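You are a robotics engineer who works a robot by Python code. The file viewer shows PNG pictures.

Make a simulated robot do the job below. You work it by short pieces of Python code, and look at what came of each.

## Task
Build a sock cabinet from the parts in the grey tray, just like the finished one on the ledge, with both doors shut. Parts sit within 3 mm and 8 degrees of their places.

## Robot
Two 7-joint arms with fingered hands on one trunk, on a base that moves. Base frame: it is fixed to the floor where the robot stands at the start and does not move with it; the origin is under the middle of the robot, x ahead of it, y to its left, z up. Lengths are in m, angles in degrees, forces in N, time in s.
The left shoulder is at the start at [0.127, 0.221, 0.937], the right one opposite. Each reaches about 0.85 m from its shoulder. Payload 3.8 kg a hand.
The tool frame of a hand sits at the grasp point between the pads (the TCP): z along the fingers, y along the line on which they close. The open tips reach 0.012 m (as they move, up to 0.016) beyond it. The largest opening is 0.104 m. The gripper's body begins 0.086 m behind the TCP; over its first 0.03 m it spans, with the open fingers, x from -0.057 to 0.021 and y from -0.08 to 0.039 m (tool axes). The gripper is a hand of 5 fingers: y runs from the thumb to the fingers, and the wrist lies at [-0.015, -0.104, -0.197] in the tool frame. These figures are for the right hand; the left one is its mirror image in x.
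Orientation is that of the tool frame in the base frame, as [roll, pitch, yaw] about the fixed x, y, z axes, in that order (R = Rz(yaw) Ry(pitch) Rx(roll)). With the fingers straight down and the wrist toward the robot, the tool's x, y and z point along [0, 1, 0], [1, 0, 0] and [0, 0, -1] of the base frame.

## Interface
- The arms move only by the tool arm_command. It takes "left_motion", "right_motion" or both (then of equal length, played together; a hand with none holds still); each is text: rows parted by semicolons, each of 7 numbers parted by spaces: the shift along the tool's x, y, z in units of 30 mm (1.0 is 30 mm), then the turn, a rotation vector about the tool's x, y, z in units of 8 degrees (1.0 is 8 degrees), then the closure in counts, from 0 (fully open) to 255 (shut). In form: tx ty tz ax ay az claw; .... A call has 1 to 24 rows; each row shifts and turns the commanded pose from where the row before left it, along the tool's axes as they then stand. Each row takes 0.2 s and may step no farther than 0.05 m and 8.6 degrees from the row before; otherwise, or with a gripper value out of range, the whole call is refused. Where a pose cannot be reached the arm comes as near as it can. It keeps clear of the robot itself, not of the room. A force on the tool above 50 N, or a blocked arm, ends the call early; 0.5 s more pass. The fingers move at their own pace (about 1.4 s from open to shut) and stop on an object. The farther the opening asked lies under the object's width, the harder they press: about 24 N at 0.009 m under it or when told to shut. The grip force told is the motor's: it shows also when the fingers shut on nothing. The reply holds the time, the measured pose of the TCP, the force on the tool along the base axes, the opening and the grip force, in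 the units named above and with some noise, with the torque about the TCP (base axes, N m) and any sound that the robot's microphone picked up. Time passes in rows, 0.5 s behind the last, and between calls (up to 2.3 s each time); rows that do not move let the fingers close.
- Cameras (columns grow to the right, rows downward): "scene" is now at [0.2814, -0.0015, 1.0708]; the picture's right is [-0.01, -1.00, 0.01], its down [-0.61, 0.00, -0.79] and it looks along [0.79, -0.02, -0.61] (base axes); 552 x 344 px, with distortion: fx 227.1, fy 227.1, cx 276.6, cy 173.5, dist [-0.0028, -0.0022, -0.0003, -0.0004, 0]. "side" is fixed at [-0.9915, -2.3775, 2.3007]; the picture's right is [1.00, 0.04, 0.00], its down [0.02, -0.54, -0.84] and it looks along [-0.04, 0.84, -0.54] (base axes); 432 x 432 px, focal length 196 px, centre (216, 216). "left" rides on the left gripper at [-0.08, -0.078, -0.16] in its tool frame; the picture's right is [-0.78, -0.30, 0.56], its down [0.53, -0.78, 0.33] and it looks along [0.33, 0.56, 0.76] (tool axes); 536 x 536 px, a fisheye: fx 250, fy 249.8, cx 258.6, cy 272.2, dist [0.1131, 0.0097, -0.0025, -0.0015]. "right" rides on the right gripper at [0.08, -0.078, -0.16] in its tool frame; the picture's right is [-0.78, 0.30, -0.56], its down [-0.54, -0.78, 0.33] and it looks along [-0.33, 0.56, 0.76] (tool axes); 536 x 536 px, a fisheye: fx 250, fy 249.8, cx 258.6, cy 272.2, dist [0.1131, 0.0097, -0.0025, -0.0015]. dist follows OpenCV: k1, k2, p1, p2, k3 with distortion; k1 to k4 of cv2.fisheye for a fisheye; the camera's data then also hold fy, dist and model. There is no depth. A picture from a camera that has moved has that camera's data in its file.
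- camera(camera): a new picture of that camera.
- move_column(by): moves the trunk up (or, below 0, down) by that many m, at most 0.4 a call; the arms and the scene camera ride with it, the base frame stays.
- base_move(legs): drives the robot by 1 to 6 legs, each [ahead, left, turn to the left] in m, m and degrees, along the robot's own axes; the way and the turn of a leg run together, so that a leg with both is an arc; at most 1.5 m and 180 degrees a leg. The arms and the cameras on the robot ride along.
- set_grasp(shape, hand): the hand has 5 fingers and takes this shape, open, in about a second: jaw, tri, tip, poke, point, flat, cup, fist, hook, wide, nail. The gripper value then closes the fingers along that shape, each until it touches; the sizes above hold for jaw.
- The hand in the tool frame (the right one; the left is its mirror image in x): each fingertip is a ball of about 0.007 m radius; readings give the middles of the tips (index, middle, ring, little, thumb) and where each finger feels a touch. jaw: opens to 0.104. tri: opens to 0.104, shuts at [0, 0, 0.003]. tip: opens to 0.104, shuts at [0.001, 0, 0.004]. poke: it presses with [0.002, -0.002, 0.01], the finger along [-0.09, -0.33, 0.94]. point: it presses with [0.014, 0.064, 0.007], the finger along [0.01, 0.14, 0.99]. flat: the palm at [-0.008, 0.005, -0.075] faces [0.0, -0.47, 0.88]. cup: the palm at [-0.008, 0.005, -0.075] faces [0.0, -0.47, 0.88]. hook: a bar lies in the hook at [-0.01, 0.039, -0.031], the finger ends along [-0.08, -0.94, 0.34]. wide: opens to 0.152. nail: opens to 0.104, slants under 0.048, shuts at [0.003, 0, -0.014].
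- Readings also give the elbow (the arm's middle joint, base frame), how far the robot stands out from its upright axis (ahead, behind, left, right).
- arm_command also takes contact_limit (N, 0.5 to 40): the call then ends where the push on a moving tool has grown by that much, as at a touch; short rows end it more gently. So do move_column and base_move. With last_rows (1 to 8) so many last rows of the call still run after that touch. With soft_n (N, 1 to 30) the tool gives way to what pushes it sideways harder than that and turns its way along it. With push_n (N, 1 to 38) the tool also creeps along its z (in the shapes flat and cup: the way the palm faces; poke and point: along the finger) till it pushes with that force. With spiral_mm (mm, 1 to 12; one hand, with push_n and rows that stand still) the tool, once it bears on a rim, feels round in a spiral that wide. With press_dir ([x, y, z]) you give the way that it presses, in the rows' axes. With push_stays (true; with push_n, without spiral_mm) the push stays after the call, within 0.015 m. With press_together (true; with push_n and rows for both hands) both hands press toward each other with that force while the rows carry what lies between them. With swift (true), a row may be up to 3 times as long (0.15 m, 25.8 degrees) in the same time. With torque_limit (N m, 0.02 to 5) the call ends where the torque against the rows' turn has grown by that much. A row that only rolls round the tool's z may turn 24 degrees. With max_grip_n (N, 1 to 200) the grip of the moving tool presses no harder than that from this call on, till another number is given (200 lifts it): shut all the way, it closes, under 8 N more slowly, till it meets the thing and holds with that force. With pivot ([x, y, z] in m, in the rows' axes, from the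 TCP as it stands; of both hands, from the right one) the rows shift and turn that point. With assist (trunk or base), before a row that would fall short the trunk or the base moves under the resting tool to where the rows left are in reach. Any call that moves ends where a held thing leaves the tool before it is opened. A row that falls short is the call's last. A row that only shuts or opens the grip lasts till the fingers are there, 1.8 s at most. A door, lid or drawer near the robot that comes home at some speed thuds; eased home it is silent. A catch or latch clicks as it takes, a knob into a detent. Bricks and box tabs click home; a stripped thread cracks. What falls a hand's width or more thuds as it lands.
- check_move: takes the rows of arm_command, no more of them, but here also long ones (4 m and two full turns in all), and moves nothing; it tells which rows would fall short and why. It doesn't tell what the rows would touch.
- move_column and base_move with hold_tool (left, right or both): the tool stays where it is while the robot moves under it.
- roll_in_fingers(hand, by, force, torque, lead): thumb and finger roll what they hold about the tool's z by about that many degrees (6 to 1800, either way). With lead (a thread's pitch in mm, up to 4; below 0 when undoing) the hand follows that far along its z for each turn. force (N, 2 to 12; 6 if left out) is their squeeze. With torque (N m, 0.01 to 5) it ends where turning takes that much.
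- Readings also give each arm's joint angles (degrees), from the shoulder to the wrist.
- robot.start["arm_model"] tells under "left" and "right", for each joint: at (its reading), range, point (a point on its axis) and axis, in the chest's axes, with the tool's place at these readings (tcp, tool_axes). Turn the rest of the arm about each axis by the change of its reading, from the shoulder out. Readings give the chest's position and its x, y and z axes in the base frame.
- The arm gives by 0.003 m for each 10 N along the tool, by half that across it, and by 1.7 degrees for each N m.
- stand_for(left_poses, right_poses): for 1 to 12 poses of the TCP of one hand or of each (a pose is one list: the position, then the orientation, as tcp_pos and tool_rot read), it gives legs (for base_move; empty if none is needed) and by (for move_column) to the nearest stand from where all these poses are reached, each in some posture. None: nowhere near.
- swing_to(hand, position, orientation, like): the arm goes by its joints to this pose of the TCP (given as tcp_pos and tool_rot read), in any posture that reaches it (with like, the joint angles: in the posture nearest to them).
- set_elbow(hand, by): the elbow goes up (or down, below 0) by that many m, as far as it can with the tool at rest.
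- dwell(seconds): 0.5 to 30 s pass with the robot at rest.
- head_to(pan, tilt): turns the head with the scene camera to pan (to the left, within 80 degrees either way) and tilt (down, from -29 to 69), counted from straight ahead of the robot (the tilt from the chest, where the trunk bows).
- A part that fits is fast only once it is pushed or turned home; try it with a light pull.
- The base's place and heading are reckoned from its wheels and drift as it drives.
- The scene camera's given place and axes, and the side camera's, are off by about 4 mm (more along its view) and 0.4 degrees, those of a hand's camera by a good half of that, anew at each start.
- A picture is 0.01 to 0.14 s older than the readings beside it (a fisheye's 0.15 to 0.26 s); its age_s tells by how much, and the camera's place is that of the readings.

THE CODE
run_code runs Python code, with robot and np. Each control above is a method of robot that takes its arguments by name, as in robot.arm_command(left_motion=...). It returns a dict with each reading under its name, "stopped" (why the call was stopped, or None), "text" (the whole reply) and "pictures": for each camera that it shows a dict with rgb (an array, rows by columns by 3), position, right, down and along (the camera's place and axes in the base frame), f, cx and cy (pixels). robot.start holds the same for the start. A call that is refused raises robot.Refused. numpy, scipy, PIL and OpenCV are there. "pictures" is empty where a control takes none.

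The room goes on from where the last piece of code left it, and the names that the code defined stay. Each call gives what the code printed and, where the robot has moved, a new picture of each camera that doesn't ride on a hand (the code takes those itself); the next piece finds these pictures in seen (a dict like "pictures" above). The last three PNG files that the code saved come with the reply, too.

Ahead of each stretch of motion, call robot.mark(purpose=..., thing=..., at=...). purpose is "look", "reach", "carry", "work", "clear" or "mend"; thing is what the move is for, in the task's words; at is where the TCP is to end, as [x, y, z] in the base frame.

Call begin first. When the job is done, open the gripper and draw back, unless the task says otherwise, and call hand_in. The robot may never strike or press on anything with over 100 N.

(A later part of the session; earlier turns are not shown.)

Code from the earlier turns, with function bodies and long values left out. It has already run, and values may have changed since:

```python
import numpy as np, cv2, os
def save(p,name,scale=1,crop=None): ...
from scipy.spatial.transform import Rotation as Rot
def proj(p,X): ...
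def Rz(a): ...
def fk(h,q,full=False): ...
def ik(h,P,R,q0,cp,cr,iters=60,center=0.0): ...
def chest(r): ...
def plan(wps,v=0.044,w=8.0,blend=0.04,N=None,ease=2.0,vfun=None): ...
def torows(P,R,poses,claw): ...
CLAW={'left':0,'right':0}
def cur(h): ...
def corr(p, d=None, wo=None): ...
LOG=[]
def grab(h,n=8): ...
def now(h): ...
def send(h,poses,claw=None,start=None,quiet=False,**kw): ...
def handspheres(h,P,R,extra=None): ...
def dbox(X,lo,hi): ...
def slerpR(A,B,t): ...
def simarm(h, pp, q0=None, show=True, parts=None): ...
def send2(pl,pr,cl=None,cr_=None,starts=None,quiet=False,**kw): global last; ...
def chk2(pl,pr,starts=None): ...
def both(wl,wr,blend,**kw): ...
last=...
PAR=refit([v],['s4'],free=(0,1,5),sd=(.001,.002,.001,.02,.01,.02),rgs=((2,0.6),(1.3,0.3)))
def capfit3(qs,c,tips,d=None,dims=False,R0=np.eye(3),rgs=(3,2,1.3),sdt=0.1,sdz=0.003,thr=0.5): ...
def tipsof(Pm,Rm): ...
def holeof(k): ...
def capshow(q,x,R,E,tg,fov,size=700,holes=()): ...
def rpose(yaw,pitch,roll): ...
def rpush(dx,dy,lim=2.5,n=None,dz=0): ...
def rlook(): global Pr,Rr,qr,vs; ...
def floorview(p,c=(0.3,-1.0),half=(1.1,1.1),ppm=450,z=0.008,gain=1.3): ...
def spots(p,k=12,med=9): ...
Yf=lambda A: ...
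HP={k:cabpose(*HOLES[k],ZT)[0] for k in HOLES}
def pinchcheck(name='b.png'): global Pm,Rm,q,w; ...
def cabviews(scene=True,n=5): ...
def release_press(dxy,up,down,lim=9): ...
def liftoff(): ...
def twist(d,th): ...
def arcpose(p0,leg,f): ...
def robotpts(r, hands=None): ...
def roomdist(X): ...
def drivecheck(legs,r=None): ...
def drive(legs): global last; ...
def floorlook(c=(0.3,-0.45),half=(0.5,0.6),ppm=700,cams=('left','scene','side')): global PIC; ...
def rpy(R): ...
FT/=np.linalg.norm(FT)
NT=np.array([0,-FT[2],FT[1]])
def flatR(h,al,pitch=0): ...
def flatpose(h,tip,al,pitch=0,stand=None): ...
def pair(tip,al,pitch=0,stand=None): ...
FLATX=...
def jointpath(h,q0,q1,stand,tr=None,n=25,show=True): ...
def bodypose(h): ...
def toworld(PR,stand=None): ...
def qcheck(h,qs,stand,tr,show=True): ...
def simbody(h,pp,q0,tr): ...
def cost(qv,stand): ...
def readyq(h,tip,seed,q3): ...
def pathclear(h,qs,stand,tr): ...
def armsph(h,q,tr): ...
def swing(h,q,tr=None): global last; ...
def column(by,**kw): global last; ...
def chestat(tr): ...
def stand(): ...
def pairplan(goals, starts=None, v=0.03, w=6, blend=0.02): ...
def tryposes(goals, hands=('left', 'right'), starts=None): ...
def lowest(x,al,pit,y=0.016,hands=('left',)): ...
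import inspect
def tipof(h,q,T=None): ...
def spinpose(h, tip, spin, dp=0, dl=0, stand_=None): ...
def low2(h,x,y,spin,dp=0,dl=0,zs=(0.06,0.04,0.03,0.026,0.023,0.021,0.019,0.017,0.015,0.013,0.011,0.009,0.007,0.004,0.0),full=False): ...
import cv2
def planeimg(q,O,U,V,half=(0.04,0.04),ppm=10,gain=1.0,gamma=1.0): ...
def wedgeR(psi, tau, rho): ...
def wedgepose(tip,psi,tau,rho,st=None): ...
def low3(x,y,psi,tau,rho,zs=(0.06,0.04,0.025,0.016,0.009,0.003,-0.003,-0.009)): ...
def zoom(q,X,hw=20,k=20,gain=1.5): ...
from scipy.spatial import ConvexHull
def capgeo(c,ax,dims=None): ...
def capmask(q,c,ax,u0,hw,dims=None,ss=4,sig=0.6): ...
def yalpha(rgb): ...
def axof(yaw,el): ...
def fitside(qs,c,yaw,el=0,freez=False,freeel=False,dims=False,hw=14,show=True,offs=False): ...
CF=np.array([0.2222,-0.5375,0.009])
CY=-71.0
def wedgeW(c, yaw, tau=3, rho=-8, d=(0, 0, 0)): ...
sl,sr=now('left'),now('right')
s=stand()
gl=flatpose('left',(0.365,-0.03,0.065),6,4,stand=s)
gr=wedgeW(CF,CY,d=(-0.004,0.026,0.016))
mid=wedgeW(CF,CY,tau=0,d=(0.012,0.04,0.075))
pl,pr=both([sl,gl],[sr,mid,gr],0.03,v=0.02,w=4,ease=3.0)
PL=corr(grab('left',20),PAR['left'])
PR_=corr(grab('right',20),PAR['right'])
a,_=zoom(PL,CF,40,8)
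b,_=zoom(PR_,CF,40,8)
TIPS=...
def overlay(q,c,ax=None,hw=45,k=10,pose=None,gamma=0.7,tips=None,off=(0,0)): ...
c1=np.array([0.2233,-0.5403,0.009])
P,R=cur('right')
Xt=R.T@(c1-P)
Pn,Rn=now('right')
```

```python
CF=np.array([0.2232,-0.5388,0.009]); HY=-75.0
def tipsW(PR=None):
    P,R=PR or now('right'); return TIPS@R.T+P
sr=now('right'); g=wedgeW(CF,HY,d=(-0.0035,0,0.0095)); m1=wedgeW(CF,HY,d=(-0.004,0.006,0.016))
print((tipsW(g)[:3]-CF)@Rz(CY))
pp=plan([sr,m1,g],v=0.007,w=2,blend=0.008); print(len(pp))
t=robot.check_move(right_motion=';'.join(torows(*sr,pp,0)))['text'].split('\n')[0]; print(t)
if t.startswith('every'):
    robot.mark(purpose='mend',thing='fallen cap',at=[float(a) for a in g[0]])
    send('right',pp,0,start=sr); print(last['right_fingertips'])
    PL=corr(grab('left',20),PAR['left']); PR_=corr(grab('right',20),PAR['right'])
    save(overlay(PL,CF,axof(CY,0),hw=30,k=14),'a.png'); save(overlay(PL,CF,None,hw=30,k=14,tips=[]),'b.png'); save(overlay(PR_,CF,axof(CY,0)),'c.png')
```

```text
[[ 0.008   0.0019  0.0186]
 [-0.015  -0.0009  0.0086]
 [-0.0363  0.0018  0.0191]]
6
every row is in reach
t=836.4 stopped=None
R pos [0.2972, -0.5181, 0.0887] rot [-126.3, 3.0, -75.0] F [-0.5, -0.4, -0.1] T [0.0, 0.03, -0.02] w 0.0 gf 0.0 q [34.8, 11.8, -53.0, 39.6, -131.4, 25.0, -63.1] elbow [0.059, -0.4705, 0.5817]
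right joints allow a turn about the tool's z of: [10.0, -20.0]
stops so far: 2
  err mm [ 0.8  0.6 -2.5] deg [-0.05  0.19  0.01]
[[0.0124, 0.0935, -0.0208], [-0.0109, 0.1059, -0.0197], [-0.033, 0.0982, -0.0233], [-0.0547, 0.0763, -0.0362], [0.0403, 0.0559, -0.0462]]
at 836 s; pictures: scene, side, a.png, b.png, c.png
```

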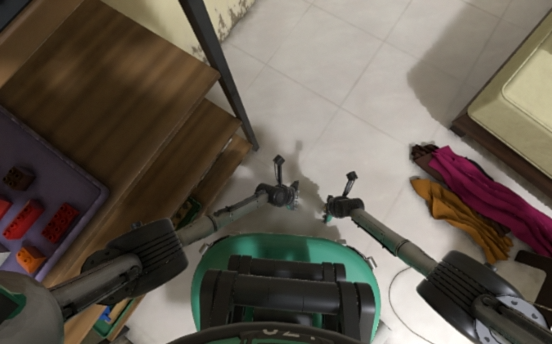

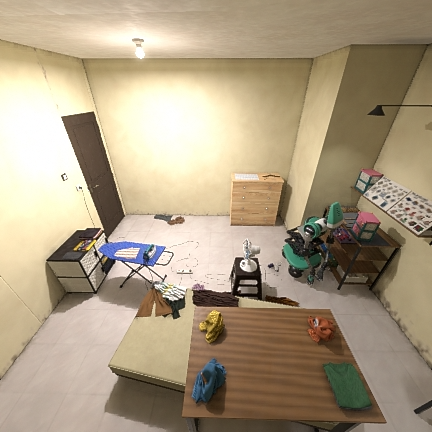

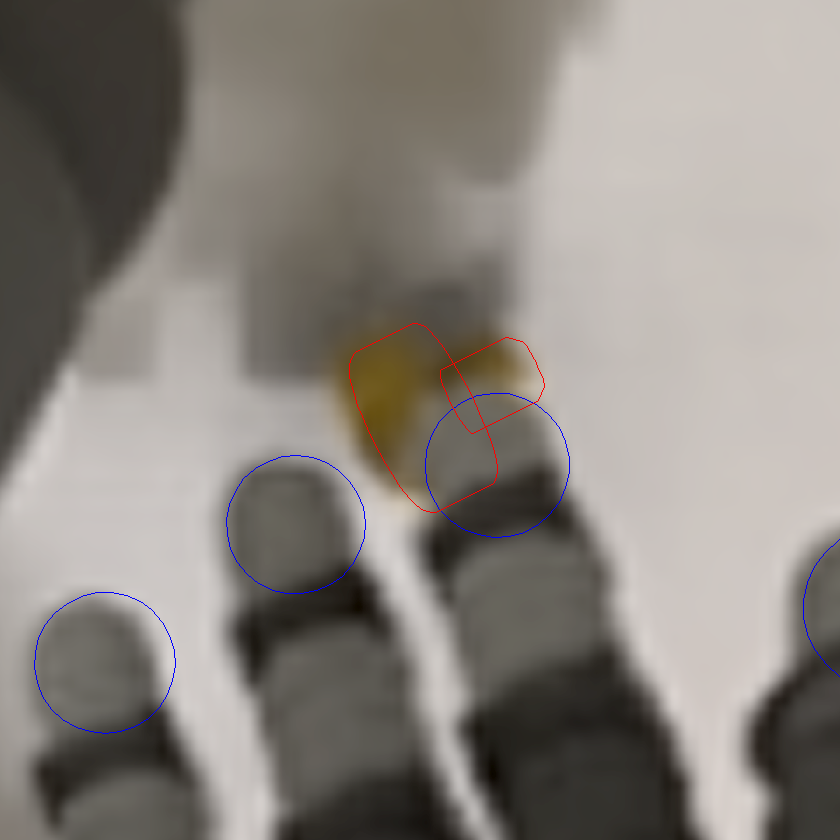

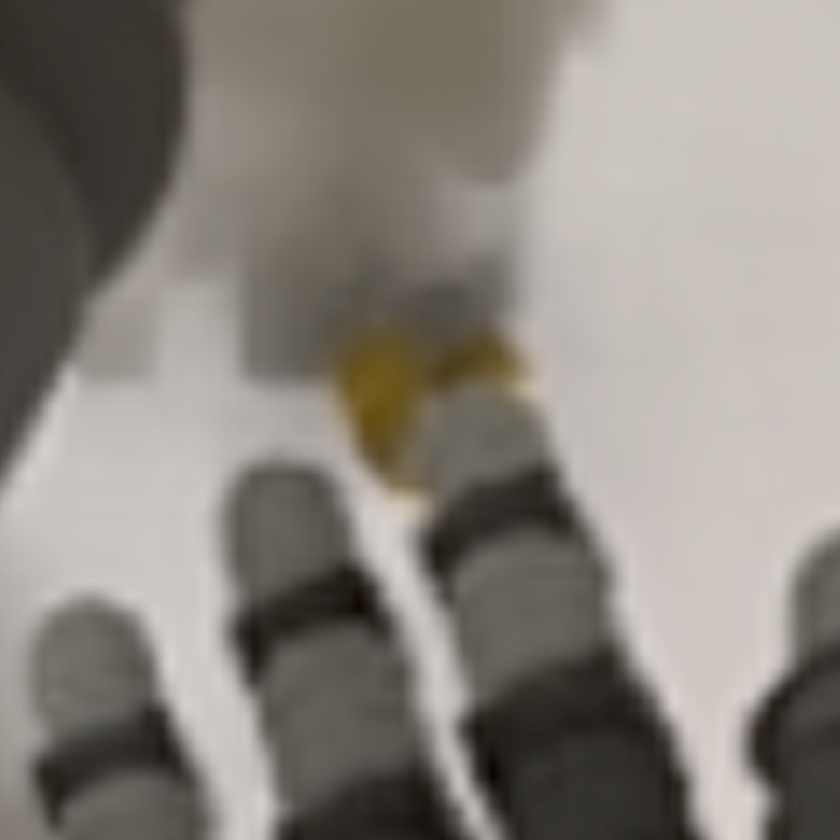

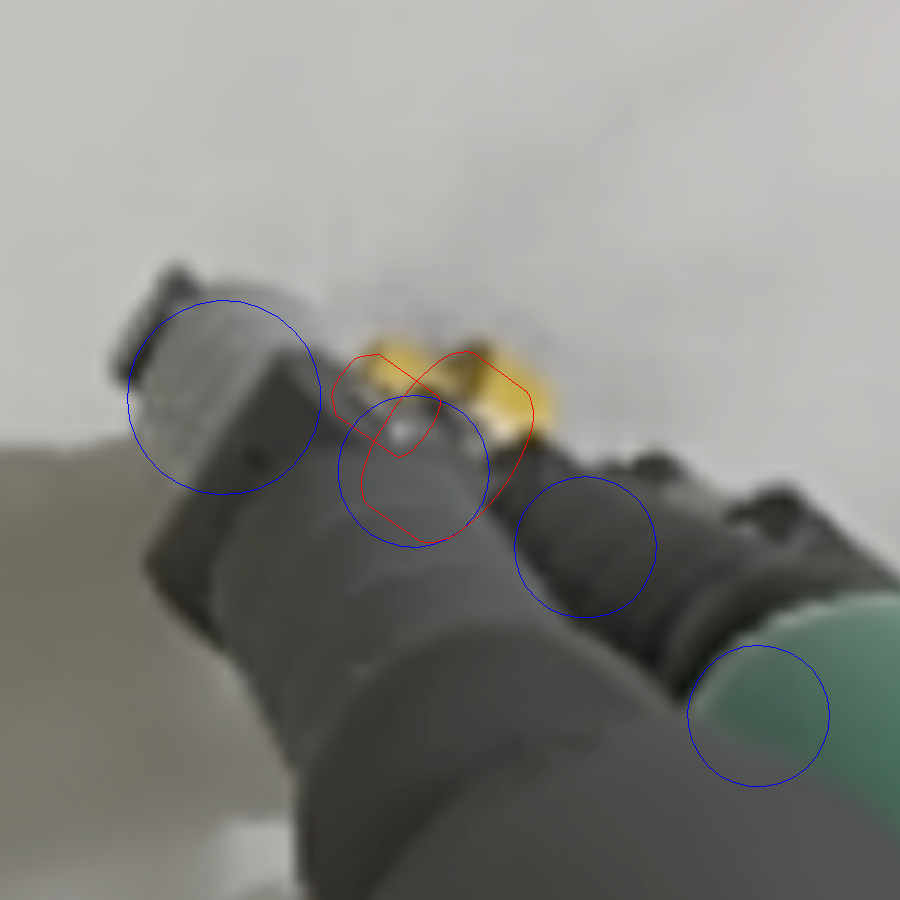

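```python
sr=now('right'); Ry_=Rz(CY)
rel=lambda d,s=None:((s or sr)[0]+Ry_@np.array(d)/1000,(s or sr)[1])
pp=[rel(d) for d in ((1.2,-0.4,0),(2.3,-0.7,-0.5),(2.6,-0.7,-1.7),(2.6,-0.7,-3),(2.6,-0.7,-4.2),(2.6,-0.7,-5.3),(2.6,-0.7,-6.3),(2.6,-0.7,-7.2),(2.6,-0.7,-8))]
robot.mark(purpose='mend',thing='fallen cap',at=[float(a) for a in pp[-1][0]])
send('right',pp,0,start=sr,contact_limit=2.0); print(last['right_fingertips'],last.get('right_touch'))
PL=corr(grab('left',20),PAR['left']); PR_=corr(grab('right',20),PAR['right'])
save(overlay(PL,CF,axof(CY,0),hw=30,k=14),'a.png'); save(overlay(PL,CF,None,hw=30,k=14,tips=[]),'b.png'); save(overlay(PR_,CF,axof(CY,0)),'c.png')
```

```text
t=838.7 stopped=None
R pos [0.2964, -0.5224, 0.0823] rot [-126.3, 3.0, -75.0] F [0.1, 0.1, 0.3] T [-0.02, 0.02, 0.02] w 0.0 gf 0.1 q [36.6, 9.5, -52.8, 33.9, -126.5, 23.6, -68.9] elbow [0.0691, -0.4714, 0.5812]
right joints allow a turn about the tool's z of: [10.0, -20.0]
stops so far: 2
  err mm [-0.2 -0.9 -0.8] deg [-0.05  0.16  0.06]
[[0.0124, 0.0935, -0.0208], [-0.0109, 0.1059, -0.0197], [-0.033, 0.0982, -0.0233], [-0.0547, 0.0763, -0.0362], [0.0403, 0.0559, -0.0462]] None
at 839 s; pictures: scene, side, a.png, b.png, c.png
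```

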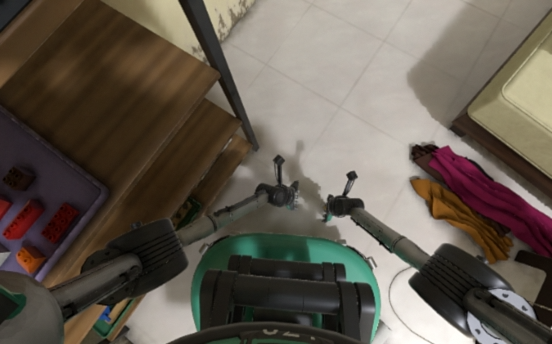

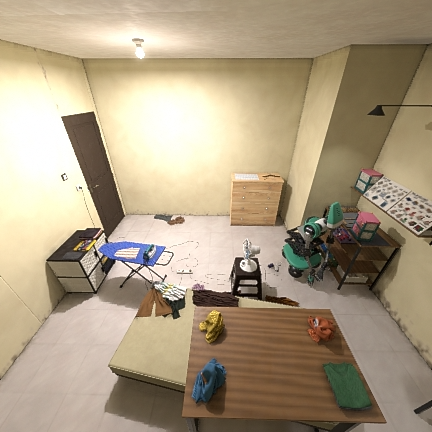

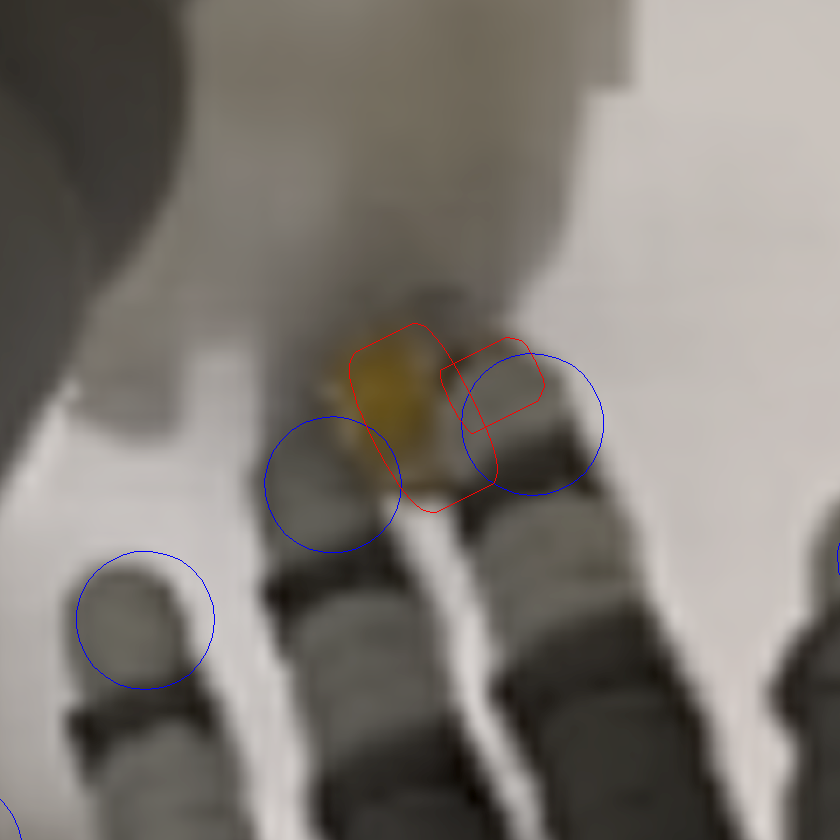

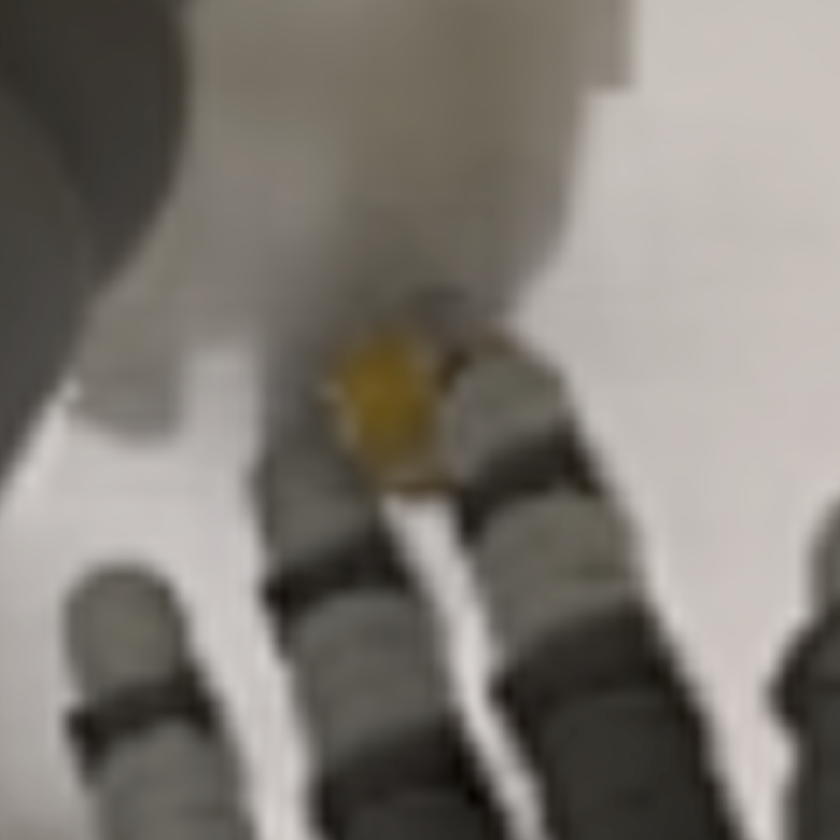

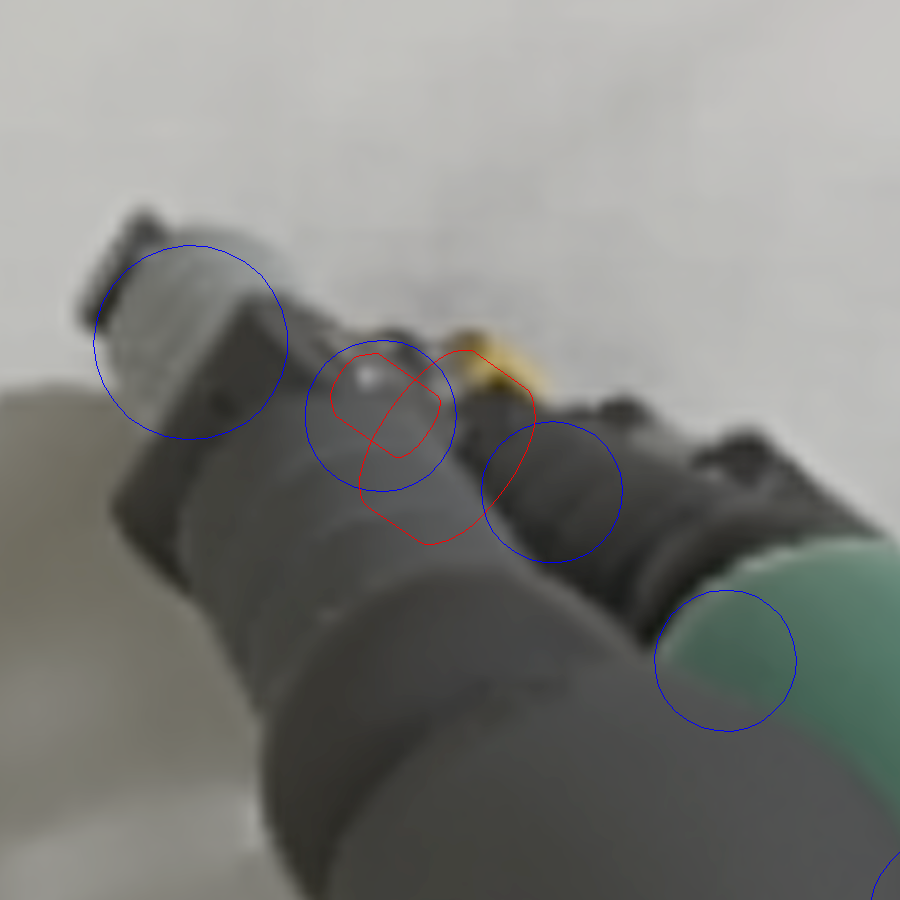

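```python
sr=now('right'); print(tipsW(sr)[:2].round(4))
pp=[rel((0,0,-0.5*k)) for k in range(1,9)]
send('right',pp,0,start=sr,contact_limit=1.5); print(last['right_fingertips'],last.get('right_touch')); print(tipsW()[:2].round(4),tipsW(cur('right'))[:2].round(4))
PL=corr(grab('left',20),PAR['left']); PR_=corr(grab('right',20),PAR['right'])
save(overlay(PL,CF,None,hw=30,k=14,tips=[]),'b.png'); save(overlay(PR_,CF,axof(CY,0)),'c.png')
```

```text
[[ 0.228  -0.5486  0.0196]
 [ 0.2178 -0.5277  0.0095]]
t=840.3 stopped=stopped in row 5 (right hand): the force on the tool changed by as much as was asked; the commanded pose now lies on the row's line, as far along as the tool got
R pos [0.2965, -0.5224, 0.0806] rot [-126.7, 2.9, -74.8] F [-0.2, -0.6, 3.8] T [-0.07, 0.25, -0.01] w 0.0962 gf 0.1 q [37.6, 8.0, -52.7, 30.7, -125.2, 22.9, -70.8] elbow [0.0816, -0.4735, 0.5788]
right_touch: [[0.0097, 0.0997, -0.0257], [-0.0064, 0.113, -0.0193], -, -, -]
right joints allow a turn about the tool's z of: [10.0, -20.0]
stops so far: 2
stopped in row 5 (right hand): the force on the tool changed by as much as was asked; the commanded pose now lies on the row's line, as far along as the tool got
  err mm [-0.2 -1.   1.5] deg [-0.21  0.55  0.24]
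[[0.0123, 0.0964, -0.028], [-0.0109, 0.1059, -0.0197], [-0.033, 0.0982, -0.0233], [-0.0547, 0.0763, -0.0362], [0.0403, 0.0559, -0.0462]] [[0.0097, 0.0997, -0.0257], [-0.0064, 0.113, -0.0193], None, None, None]
[[ 0.2278 -0.5485  0.018 ]
 [ 0.2176 -0.5277  0.0079]] [[ 0.2272 -0.5501  0.0178]
 [ 0.2168 -0.5293  0.0078]]
at 840 s; pictures: scene, side, b.png, c.png
```

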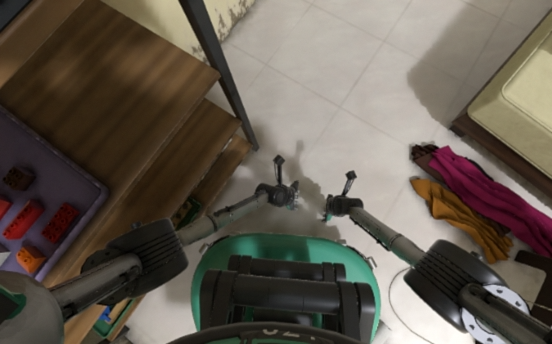

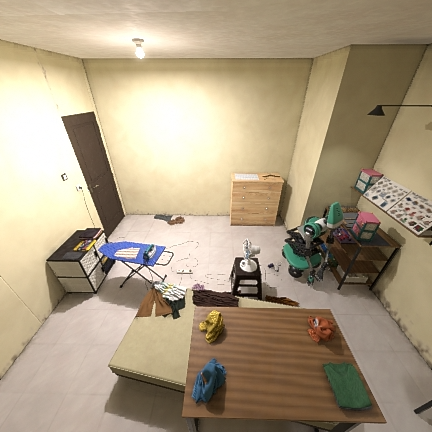

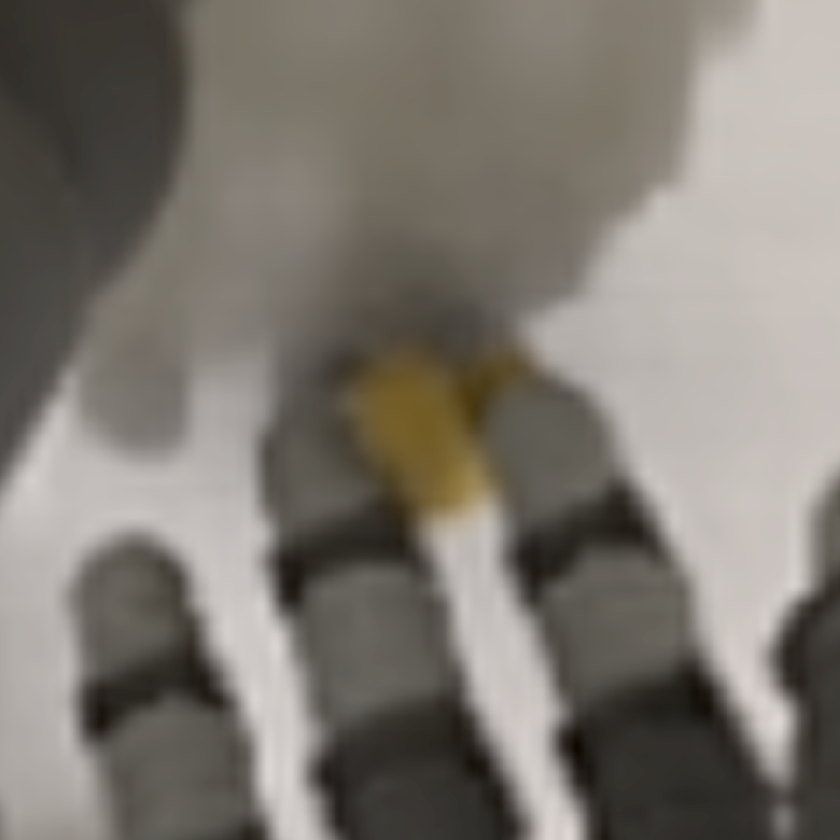

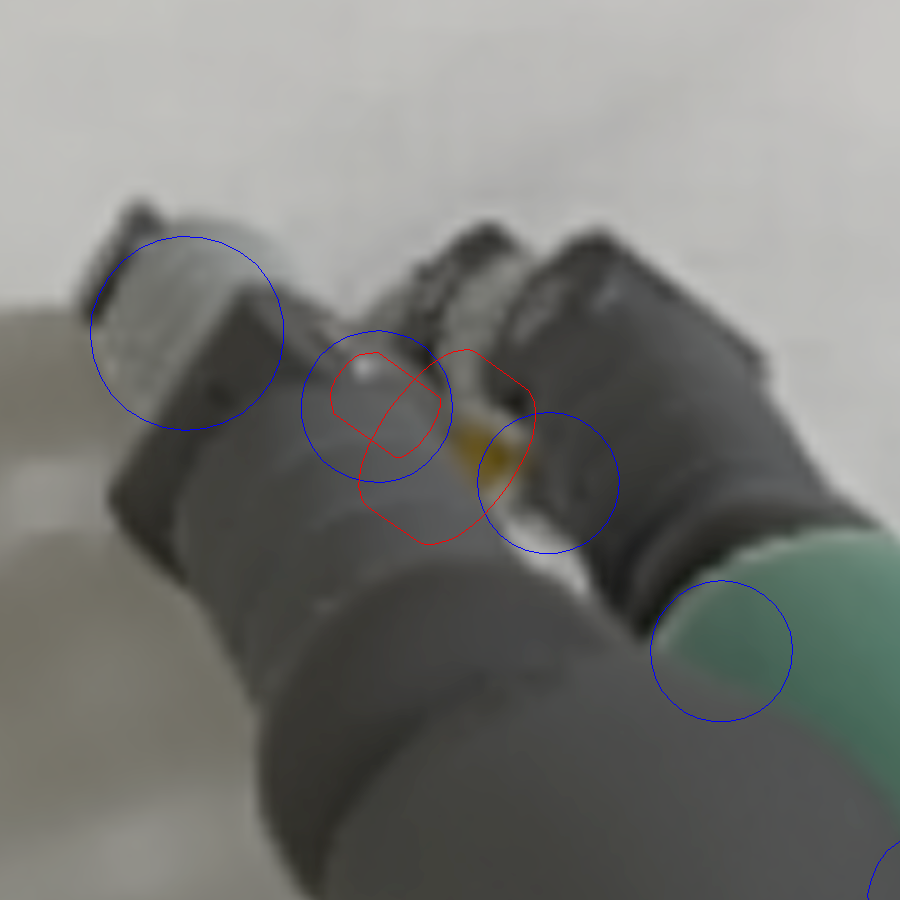

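```python
sr=now('right')
pp=[rel((0,0,z)) for z in (0.7,1.6,2.8,4.2,6,8,10,12)]
robot.mark(purpose='mend',thing='fallen cap',at=[float(a) for a in pp[-1][0]])
send('right',pp,0,start=sr); print(last['right_fingertips'],last.get('right_touch'))
PL=corr(grab('left',20),PAR['left']); PR_=corr(grab('right',20),PAR['right'])
save(overlay(PL,CF,None,hw=30,k=14,tips=[]),'b.png'); save(overlay(PR_,CF,axof(CY,0)),'c.png')
```

```text
t=842.6 stopped=None
R pos [0.2984, -0.5214, 0.0924] rot [-126.3, 3.0, -74.9] F [-0.2, 0.8, -0.1] T [-0.04, 0.01, 0.0] w 0.0001 gf 0.1 q [34.9, 12.3, -53.3, 40.6, -131.9, 25.7, -62.0] elbow [0.0595, -0.4736, 0.5808]
right_touch: [[0.0061, 0.0985, -0.0236], [-0.004, 0.1023, -0.0241], -, -, -]
right joints allow a turn about the tool's z of: [20.0, -20.0]
stops so far: 2
  err mm [ 1.8 -0.  -1.1] deg [-0.03  0.18  0.12]
[[0.0126, 0.0962, -0.0247], [-0.0109, 0.1059, -0.0197], [-0.033, 0.0982, -0.0233], [-0.0547, 0.0763, -0.0362], [0.0403, 0.0559, -0.0462]] [[0.0061, 0.0985, -0.0236], [-0.004, 0.1023, -0.0241], None, None, None]
at 843 s; pictures: scene, side, b.png, c.png
```

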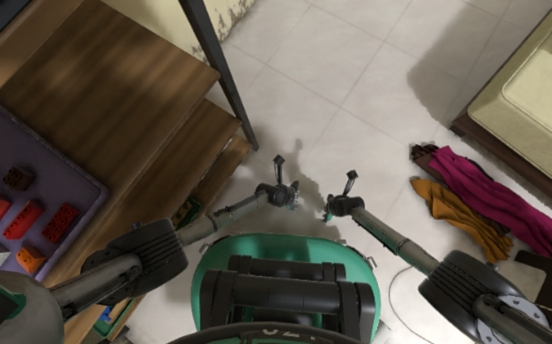

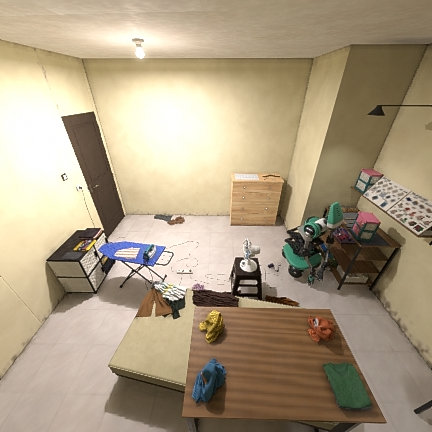

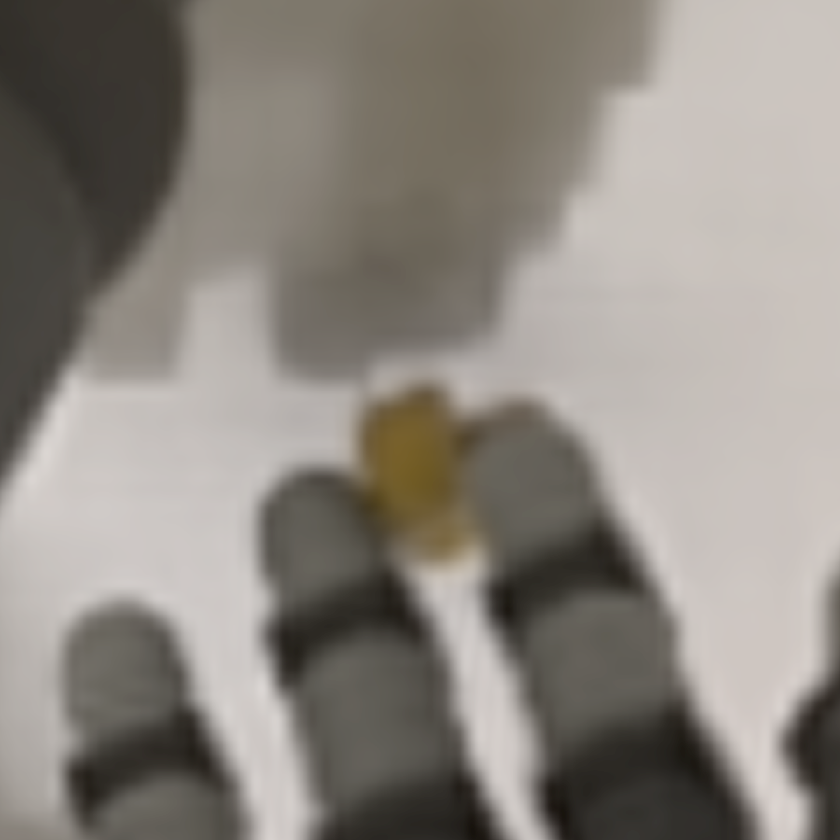

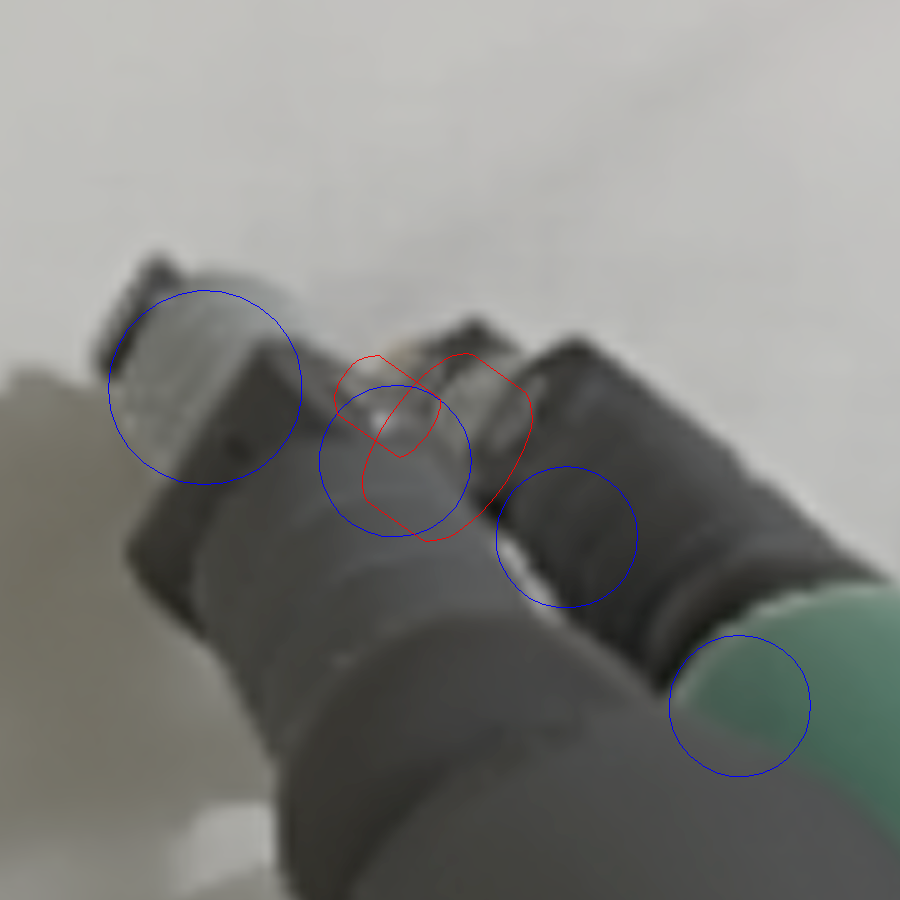

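```python
print(HP if not isinstance(HP,dict) else {k:np.shape(v) for k,v in HP.items()})
```

```text
{'FL': (3,), 'FR': (3,), 'BL': (3,), 'BR': (3,)}
at 843 s; pictures: none, as the robot has not moved
```

```python
for i in range(180,226):
    r=LOG[i]
    print(i,r['time_s'],r['robot x, y, heading'],r['trunk travel left (down, up)'][0],r['left_shape'],r['left_tcp_pos'],r['left_tool_rot'],np.round(r['left_joint angles']).astype(int).tolist(),r['left_grip_width'],r['left_grip_force'],(np.array(r['left_fingertips'])[[0,4]]*1000).round().astype(int).tolist())
print(LOG[201]['left_fingertips'],LOG[203]['left_fingertips'])
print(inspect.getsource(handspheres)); print(FLATX); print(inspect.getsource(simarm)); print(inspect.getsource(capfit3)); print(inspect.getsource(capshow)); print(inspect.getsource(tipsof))
```

```text
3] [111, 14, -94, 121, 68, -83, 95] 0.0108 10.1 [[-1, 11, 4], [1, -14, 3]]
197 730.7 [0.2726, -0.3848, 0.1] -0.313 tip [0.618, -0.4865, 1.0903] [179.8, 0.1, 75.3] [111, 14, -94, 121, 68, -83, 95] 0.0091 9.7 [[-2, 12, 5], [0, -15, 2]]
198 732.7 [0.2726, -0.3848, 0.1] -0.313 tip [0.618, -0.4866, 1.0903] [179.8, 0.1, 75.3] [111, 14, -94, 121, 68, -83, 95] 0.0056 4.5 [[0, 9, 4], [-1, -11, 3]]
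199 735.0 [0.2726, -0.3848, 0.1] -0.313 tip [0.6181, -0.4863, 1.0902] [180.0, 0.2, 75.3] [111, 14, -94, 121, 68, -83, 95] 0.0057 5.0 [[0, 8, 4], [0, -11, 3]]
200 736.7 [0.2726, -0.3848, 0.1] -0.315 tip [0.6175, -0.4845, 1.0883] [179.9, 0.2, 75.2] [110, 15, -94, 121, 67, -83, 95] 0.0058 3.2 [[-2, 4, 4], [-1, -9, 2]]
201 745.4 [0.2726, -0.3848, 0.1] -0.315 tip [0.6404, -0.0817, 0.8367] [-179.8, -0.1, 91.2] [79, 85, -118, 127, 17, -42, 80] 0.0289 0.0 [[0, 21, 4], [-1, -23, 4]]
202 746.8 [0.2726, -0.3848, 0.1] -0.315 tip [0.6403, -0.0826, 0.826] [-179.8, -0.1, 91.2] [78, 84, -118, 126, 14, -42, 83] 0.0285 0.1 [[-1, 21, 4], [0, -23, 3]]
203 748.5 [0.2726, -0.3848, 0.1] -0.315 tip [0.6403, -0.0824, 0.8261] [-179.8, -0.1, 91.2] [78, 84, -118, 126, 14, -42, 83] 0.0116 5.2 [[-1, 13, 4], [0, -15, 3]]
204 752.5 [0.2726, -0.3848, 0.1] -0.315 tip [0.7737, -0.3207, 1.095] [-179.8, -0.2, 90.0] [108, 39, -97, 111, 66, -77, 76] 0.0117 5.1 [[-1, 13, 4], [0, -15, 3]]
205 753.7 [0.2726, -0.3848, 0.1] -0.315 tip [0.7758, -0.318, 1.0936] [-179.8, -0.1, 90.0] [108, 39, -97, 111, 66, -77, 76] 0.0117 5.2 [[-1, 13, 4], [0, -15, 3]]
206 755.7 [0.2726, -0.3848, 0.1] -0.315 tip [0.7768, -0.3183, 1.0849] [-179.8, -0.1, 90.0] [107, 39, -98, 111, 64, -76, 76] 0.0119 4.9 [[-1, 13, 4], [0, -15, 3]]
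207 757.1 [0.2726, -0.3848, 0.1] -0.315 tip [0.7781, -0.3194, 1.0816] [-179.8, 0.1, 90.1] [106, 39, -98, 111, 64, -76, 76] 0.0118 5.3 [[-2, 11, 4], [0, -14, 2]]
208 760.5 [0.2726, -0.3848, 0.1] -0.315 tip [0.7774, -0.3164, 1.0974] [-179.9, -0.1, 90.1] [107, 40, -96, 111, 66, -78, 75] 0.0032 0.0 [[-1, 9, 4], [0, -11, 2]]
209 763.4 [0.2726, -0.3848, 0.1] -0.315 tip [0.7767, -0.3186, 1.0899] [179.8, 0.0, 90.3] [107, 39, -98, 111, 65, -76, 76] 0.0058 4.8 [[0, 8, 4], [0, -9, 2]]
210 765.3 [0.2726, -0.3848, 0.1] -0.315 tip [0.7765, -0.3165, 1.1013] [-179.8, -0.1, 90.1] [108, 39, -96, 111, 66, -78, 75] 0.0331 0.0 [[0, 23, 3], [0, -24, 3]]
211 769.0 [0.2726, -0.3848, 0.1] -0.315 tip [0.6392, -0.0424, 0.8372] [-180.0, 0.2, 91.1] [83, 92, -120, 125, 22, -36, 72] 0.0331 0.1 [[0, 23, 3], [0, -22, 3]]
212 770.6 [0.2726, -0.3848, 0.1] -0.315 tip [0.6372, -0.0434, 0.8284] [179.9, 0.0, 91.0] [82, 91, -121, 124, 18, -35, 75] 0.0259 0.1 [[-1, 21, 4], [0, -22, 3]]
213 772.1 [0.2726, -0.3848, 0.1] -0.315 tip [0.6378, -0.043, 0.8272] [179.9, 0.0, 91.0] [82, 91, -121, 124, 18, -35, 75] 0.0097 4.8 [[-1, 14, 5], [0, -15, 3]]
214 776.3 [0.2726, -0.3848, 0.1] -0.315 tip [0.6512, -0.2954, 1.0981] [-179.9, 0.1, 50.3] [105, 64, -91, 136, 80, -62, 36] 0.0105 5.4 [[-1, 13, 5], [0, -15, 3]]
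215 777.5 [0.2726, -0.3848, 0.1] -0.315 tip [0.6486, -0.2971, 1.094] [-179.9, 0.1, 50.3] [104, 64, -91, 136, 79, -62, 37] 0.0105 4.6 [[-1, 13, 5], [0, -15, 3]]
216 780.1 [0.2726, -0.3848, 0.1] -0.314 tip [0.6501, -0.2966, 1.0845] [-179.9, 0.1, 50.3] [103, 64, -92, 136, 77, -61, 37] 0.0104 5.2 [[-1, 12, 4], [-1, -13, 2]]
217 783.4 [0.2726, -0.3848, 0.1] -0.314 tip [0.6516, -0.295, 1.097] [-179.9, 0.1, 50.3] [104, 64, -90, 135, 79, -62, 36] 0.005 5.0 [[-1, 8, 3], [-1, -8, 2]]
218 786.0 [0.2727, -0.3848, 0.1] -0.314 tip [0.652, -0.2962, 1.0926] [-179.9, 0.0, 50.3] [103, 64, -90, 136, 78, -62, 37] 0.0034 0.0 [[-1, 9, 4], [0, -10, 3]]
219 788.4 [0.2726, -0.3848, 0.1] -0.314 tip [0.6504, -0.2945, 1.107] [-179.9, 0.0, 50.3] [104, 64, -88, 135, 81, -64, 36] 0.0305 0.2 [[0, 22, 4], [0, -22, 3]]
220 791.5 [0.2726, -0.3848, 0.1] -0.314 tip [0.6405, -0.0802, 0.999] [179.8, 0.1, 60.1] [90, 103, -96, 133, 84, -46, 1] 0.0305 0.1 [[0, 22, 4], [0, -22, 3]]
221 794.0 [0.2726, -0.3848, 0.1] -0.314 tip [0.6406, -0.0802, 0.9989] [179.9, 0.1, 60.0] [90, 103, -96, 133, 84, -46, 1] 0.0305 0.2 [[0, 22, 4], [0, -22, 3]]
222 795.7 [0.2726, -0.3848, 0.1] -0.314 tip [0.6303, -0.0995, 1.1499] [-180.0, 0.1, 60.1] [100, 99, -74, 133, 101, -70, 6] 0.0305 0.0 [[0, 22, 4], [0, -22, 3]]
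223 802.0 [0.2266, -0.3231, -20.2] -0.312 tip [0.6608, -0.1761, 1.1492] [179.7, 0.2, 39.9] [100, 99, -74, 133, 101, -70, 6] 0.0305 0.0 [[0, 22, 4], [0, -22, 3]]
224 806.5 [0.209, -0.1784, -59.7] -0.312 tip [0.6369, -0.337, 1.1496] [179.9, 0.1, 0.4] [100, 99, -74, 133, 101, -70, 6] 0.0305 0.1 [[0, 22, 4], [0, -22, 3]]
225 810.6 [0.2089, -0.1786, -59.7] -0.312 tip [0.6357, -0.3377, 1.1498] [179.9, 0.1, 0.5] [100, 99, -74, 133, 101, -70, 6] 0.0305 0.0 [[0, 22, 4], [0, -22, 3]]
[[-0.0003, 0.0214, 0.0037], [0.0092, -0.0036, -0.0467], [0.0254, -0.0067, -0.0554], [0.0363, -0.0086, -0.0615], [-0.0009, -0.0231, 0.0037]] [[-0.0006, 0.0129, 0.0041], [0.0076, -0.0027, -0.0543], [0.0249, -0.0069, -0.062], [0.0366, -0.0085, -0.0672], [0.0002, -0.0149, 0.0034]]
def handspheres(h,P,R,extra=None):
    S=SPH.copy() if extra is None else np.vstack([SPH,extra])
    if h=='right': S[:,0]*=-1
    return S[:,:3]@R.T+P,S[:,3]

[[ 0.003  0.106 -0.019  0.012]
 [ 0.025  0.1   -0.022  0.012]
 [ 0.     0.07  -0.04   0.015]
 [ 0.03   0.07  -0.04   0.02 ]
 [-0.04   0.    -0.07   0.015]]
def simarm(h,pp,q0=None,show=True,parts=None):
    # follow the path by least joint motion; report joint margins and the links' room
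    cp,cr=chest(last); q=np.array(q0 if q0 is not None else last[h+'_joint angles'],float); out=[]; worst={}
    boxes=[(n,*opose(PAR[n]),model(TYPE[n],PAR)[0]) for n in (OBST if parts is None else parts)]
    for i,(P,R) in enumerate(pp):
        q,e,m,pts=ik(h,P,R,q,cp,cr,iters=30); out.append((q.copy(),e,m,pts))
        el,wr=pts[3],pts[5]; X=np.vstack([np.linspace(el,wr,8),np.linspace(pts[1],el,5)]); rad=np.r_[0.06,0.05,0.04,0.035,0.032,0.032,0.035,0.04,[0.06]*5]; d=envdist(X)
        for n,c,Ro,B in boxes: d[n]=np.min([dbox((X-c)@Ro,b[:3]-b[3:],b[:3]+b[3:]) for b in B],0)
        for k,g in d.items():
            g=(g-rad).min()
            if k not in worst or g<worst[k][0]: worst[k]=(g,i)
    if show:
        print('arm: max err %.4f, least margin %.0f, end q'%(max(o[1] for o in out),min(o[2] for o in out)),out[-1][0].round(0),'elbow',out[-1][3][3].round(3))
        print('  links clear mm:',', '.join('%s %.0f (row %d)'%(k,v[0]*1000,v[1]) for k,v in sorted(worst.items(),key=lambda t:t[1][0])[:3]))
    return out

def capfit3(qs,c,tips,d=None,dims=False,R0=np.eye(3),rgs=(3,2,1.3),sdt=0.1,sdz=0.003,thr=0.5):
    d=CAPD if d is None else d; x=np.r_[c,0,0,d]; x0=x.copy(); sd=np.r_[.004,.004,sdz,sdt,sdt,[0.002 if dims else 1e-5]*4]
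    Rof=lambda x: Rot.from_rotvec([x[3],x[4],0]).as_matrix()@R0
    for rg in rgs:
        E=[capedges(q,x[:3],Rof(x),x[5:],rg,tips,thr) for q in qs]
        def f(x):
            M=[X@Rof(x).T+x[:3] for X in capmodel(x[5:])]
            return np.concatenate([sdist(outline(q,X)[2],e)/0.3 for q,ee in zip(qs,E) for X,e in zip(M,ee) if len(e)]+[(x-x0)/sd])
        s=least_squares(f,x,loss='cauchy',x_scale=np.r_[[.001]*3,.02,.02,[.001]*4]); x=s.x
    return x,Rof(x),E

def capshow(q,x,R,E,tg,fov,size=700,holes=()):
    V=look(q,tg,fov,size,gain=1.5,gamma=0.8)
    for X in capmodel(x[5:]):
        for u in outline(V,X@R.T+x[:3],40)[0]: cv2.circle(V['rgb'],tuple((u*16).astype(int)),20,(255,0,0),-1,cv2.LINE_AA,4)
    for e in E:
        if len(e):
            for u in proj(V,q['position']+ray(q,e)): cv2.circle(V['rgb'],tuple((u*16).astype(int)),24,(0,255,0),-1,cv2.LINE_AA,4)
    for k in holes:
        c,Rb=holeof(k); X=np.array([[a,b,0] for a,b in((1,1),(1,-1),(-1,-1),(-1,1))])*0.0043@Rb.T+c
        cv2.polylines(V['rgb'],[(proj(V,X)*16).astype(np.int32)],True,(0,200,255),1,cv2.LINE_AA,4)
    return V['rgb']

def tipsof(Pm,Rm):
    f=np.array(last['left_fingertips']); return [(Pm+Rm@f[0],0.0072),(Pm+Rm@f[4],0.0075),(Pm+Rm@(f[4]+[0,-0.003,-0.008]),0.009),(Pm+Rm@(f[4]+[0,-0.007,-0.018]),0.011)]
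at 843 s; pictures: none, as the robot has not moved
```

```python
CR=np.array([0.001,0.1030,-0.0215]); CL=np.array([-0.0004,-0.001,0.004])
def relLR(beta):
    b=np.radians(beta); xr=np.array([np.sin(b),0,np.cos(b)]); f=np.array([np.cos(b),0,-np.sin(b)]); n=np.cross(xr,f)
    return np.stack([xr,f,n],1)@np.stack([[1,0,0],FT,NT],1).T   # right tool axes in the left tool frame
def hando(C,Rr,beta,back=0.0):
    Rl=Rr@relLR(beta).T; return (C-Rl@(CL+[0,0,back]),Rl),(C-Rr@CR,Rr)
SL,SR=now('left'),now('right'); s=stand(); Rw=Rz(s[2]); O=np.array([s[0],s[1],0]); cp,cr_=chest(last)
qL,qR=np.array(last['left_joint angles']),np.array(last['right_joint angles'])
def armroom(h,q):
    p,r_,pts,_=fk(h,q,True); p=cr_@p+cp; r_=cr_@r_; pts=pts@cr_.T+cp
    A,ra=handspheres(h,p,r_,FLATX if h=='right' else None); X=np.vstack([A,np.linspace(pts[3],pts[5],8),np.linspace(pts[1],pts[3],5)[2:]]); rad=np.r_[ra,[0.06,0.05,0.04,0.035,0.032,0.032,0.035,0.045],[0.06]*3]
    d=roomdist(X); Xb=(X-O)@Rw
    return float((d['table']-rad).min()),float((np.minimum(dbox(Xb,[-0.35,-0.13,0],[0.15,0.13,cp[2]-0.1]),dbox(Xb,[-0.3,-0.28,0],[0.233,0.28,0.29]))-rad).min()),float((X[:,2]-rad).min())
def follow(h,S,G,q,n=6):
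    for f in np.linspace(0,1,n+1)[1:]:
        q,e,m,_=ik(h,S[0]*(1-f)+G[0]*f,slerpR(S[1],G[1],f),q,cp,cr_,iters=12)
    return q,e,m
rng=np.random.default_rng(0); cand=[]
ang=lambda A,B:np.degrees(Rot.from_matrix(A.T@B).magnitude())
Rs=Rot.random(40000,random_state=1).as_matrix(); sh={'left':cp+cr_@[0.0396,0.2211,0],'right':cp+cr_@[0.0396,-0.2211,0]}
for Rr in Rs:
    if (Rr@FT)[2]>-0.2: continue
    aR=ang(SR[1],Rr); Rl=Rr@relLR(30).T; aL=ang(SL[1],Rl)
    if max(aR,aL)>125: continue
    for k in range(6):
        C=O+Rw@[rng.uniform(0.33,0.6),rng.uniform(-0.25,0.02),rng.uniform(0.12,0.4)]; GL,GR=hando(C,Rr,30)
        wl=GL[0]+GL[1]@[0.015,-0.104,-0.197]; wr=GR[0]+GR[1]@[-0.015,-0.104,-0.197]
        if np.linalg.norm(wl-sh['left'])>0.595 or np.linalg.norm(wr-sh['right'])>0.6 or wl[0]>0.5 or ((wl-O)@Rw)[0]<0.335 or ((wr-O)@Rw)[0]<0.335: continue
        cand.append((max(aR,aL)+0.3*aR+150*C[2],aR,aL,C,Rr))
cand.sort(key=lambda t:t[0]); print(len(cand)); good=[]
for c in cand[:60]:
    GL,GR=hando(c[3],c[4],30); ql,el,ml=follow('left',SL,GL,qL); qr,er,mr=follow('right',SR,GR,qR)
    if max(el,er)>1e-3: continue
    good.append((c,ql,qr)); Rb=Rw.T@c[4]
    if len(good)<=14: print(round(c[1]),round(c[2]),((c[3]-O)@Rw).round(2),'FT',(Rb@FT).round(2),'x',Rb[:,0].round(2),ql.round(),qr.round(),round(ml),round(mr),np.round(armroom('left',ql),2),np.round(armroom('right',qr),2))
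```

```text
401
65 67 [0.54 0.   0.29] FT [-0.49  0.45 -0.75] x [ 0.2  -0.78 -0.6 ] [ 28.   4. -27.  52.  -4.  26. 104.] [  63.    4.  -32.   46. -121.   70.   -6.] 27 27 [0.05 0.04 0.23] [0.11 0.07 0.27]
69 70 [0.53 0.01 0.29] FT [-0.45  0.58 -0.68] x [ 0.2  -0.67 -0.71] [ 22.   4. -20.  62. -19.  19. 105.] [  58.    7.  -31.   50. -110.   67.  -12.] 27 30 [0.05 0.04 0.25] [0.11 0.07 0.28]
71 69 [ 0.49 -0.02  0.29] FT [-0.4   0.49 -0.78] x [ 0.11 -0.81 -0.57] [ 27.  11. -40.  56.   7.  30. 100.] [  45.   14.  -29.   76. -127.   69.    9.] 34 37 [0.05 0.05 0.24] [0.15 0.07 0.28]
65 68 [0.52 0.01 0.37] FT [-0.54  0.53 -0.66] x [ 0.25 -0.65 -0.72] [  8.   2. -18.  90. -41.   2. 125.] [  59.   10.  -30.   64. -112.   79.   -3.] 25 33 [0.06 0.03 0.32] [0.11 0.08 0.35]
74 77 [ 0.51 -0.05  0.29] FT [-0.37  0.73 -0.57] x [ 0.23 -0.52 -0.82] [ 16. -15.  -4.  64. -53.  21. 102.] [ 49.  19. -28.  55. -89.  66. -29.] 8 42 [ 0.11 -0.05  0.26] [0.18 0.08 0.28]
66 70 [0.52 0.   0.35] FT [-0.48  0.55 -0.68] x [ 0.23 -0.67 -0.7 ] [  9.   2. -18.  85. -35.   8. 118.] [  54.   14.  -30.   70. -112.   76.   -1.] 25 37 [0.07 0.02 0.31] [0.13 0.08 0.34]
73 71 [ 0.53 -0.1   0.33] FT [-0.39  0.61 -0.69] x [ 0.13 -0.71 -0.69] [ 23.  -6. -24.  63. -27.  13. 106.] [  50.   25.  -26.   68. -104.   71.   -6.] 17 44 [ 0.11 -0.01  0.28] [0.22 0.1  0.31]
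65 66 [ 0.52 -0.02  0.39] FT [-0.51  0.42 -0.75] x [ 0.19 -0.8  -0.57] [ 12.   8. -26.  89. -19.   5. 118.] [  57.   12.  -29.   77. -124.   86.   12.] 31 29 [0.08 0.04 0.33] [0.14 0.08 0.38]
74 80 [ 0.51 -0.02  0.28] FT [-0.34  0.76 -0.56] x [ 0.26 -0.5  -0.83] [ 16. -14.  -2.  63. -51.  24.  98.] [ 48.  17. -28.  54. -87.  64. -33.] 9 40 [ 0.09 -0.04  0.26] [0.16 0.08 0.27]
66 64 [ 0.53 -0.14  0.4 ] FT [-0.55  0.42 -0.72] x [ 0.18 -0.78 -0.59] [ 13. -16. -22.  79. -45.   2. 124.] [  59.   26.  -27.   73. -110.   90.    1.] 7 25 [ 0.14 -0.06  0.34] [0.26 0.11 0.38]
75 67 [ 0.58 -0.05  0.33] FT [-0.42  0.59 -0.69] x [ 0.06 -0.74 -0.67] [ 35.  10. -40.  62.  -1.  10. 107.] [  62.   13.  -27.   53. -112.   72.   -2.] 33 36 [0.04 0.05 0.28] [0.17 0.09 0.31]
70 65 [ 0.53 -0.01  0.38] FT [-0.51  0.53 -0.68] x [ 0.14 -0.72 -0.68] [ 15.  13. -29.  90. -21.  -2. 121.] [  57.   13.  -28.   70. -116.   81.    7.] 36 34 [0.06 0.06 0.33] [0.13 0.08 0.37]
86 68 [ 0.5  -0.05  0.24] FT [-0.33  0.76 -0.56] x [-0.05 -0.6  -0.8 ] [ 35.   8. -46.  50.   2.  14.  95.] [ 49.  16. -26.  47. -93.  61. -19.] 31 39 [0.04 0.05 0.21] [0.18 0.08 0.23]
74 80 [ 0.52 -0.01  0.3 ] FT [-0.34  0.76 -0.56] x [ 0.26 -0.5  -0.83] [ 14.  -8.  -8.  71. -51.  18. 106.] [ 48.  16. -28.  59. -90.  63. -27.] 15 39 [ 0.07 -0.01  0.28] [0.14 0.08 0.29]
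at 843 s; pictures: scene, side
```

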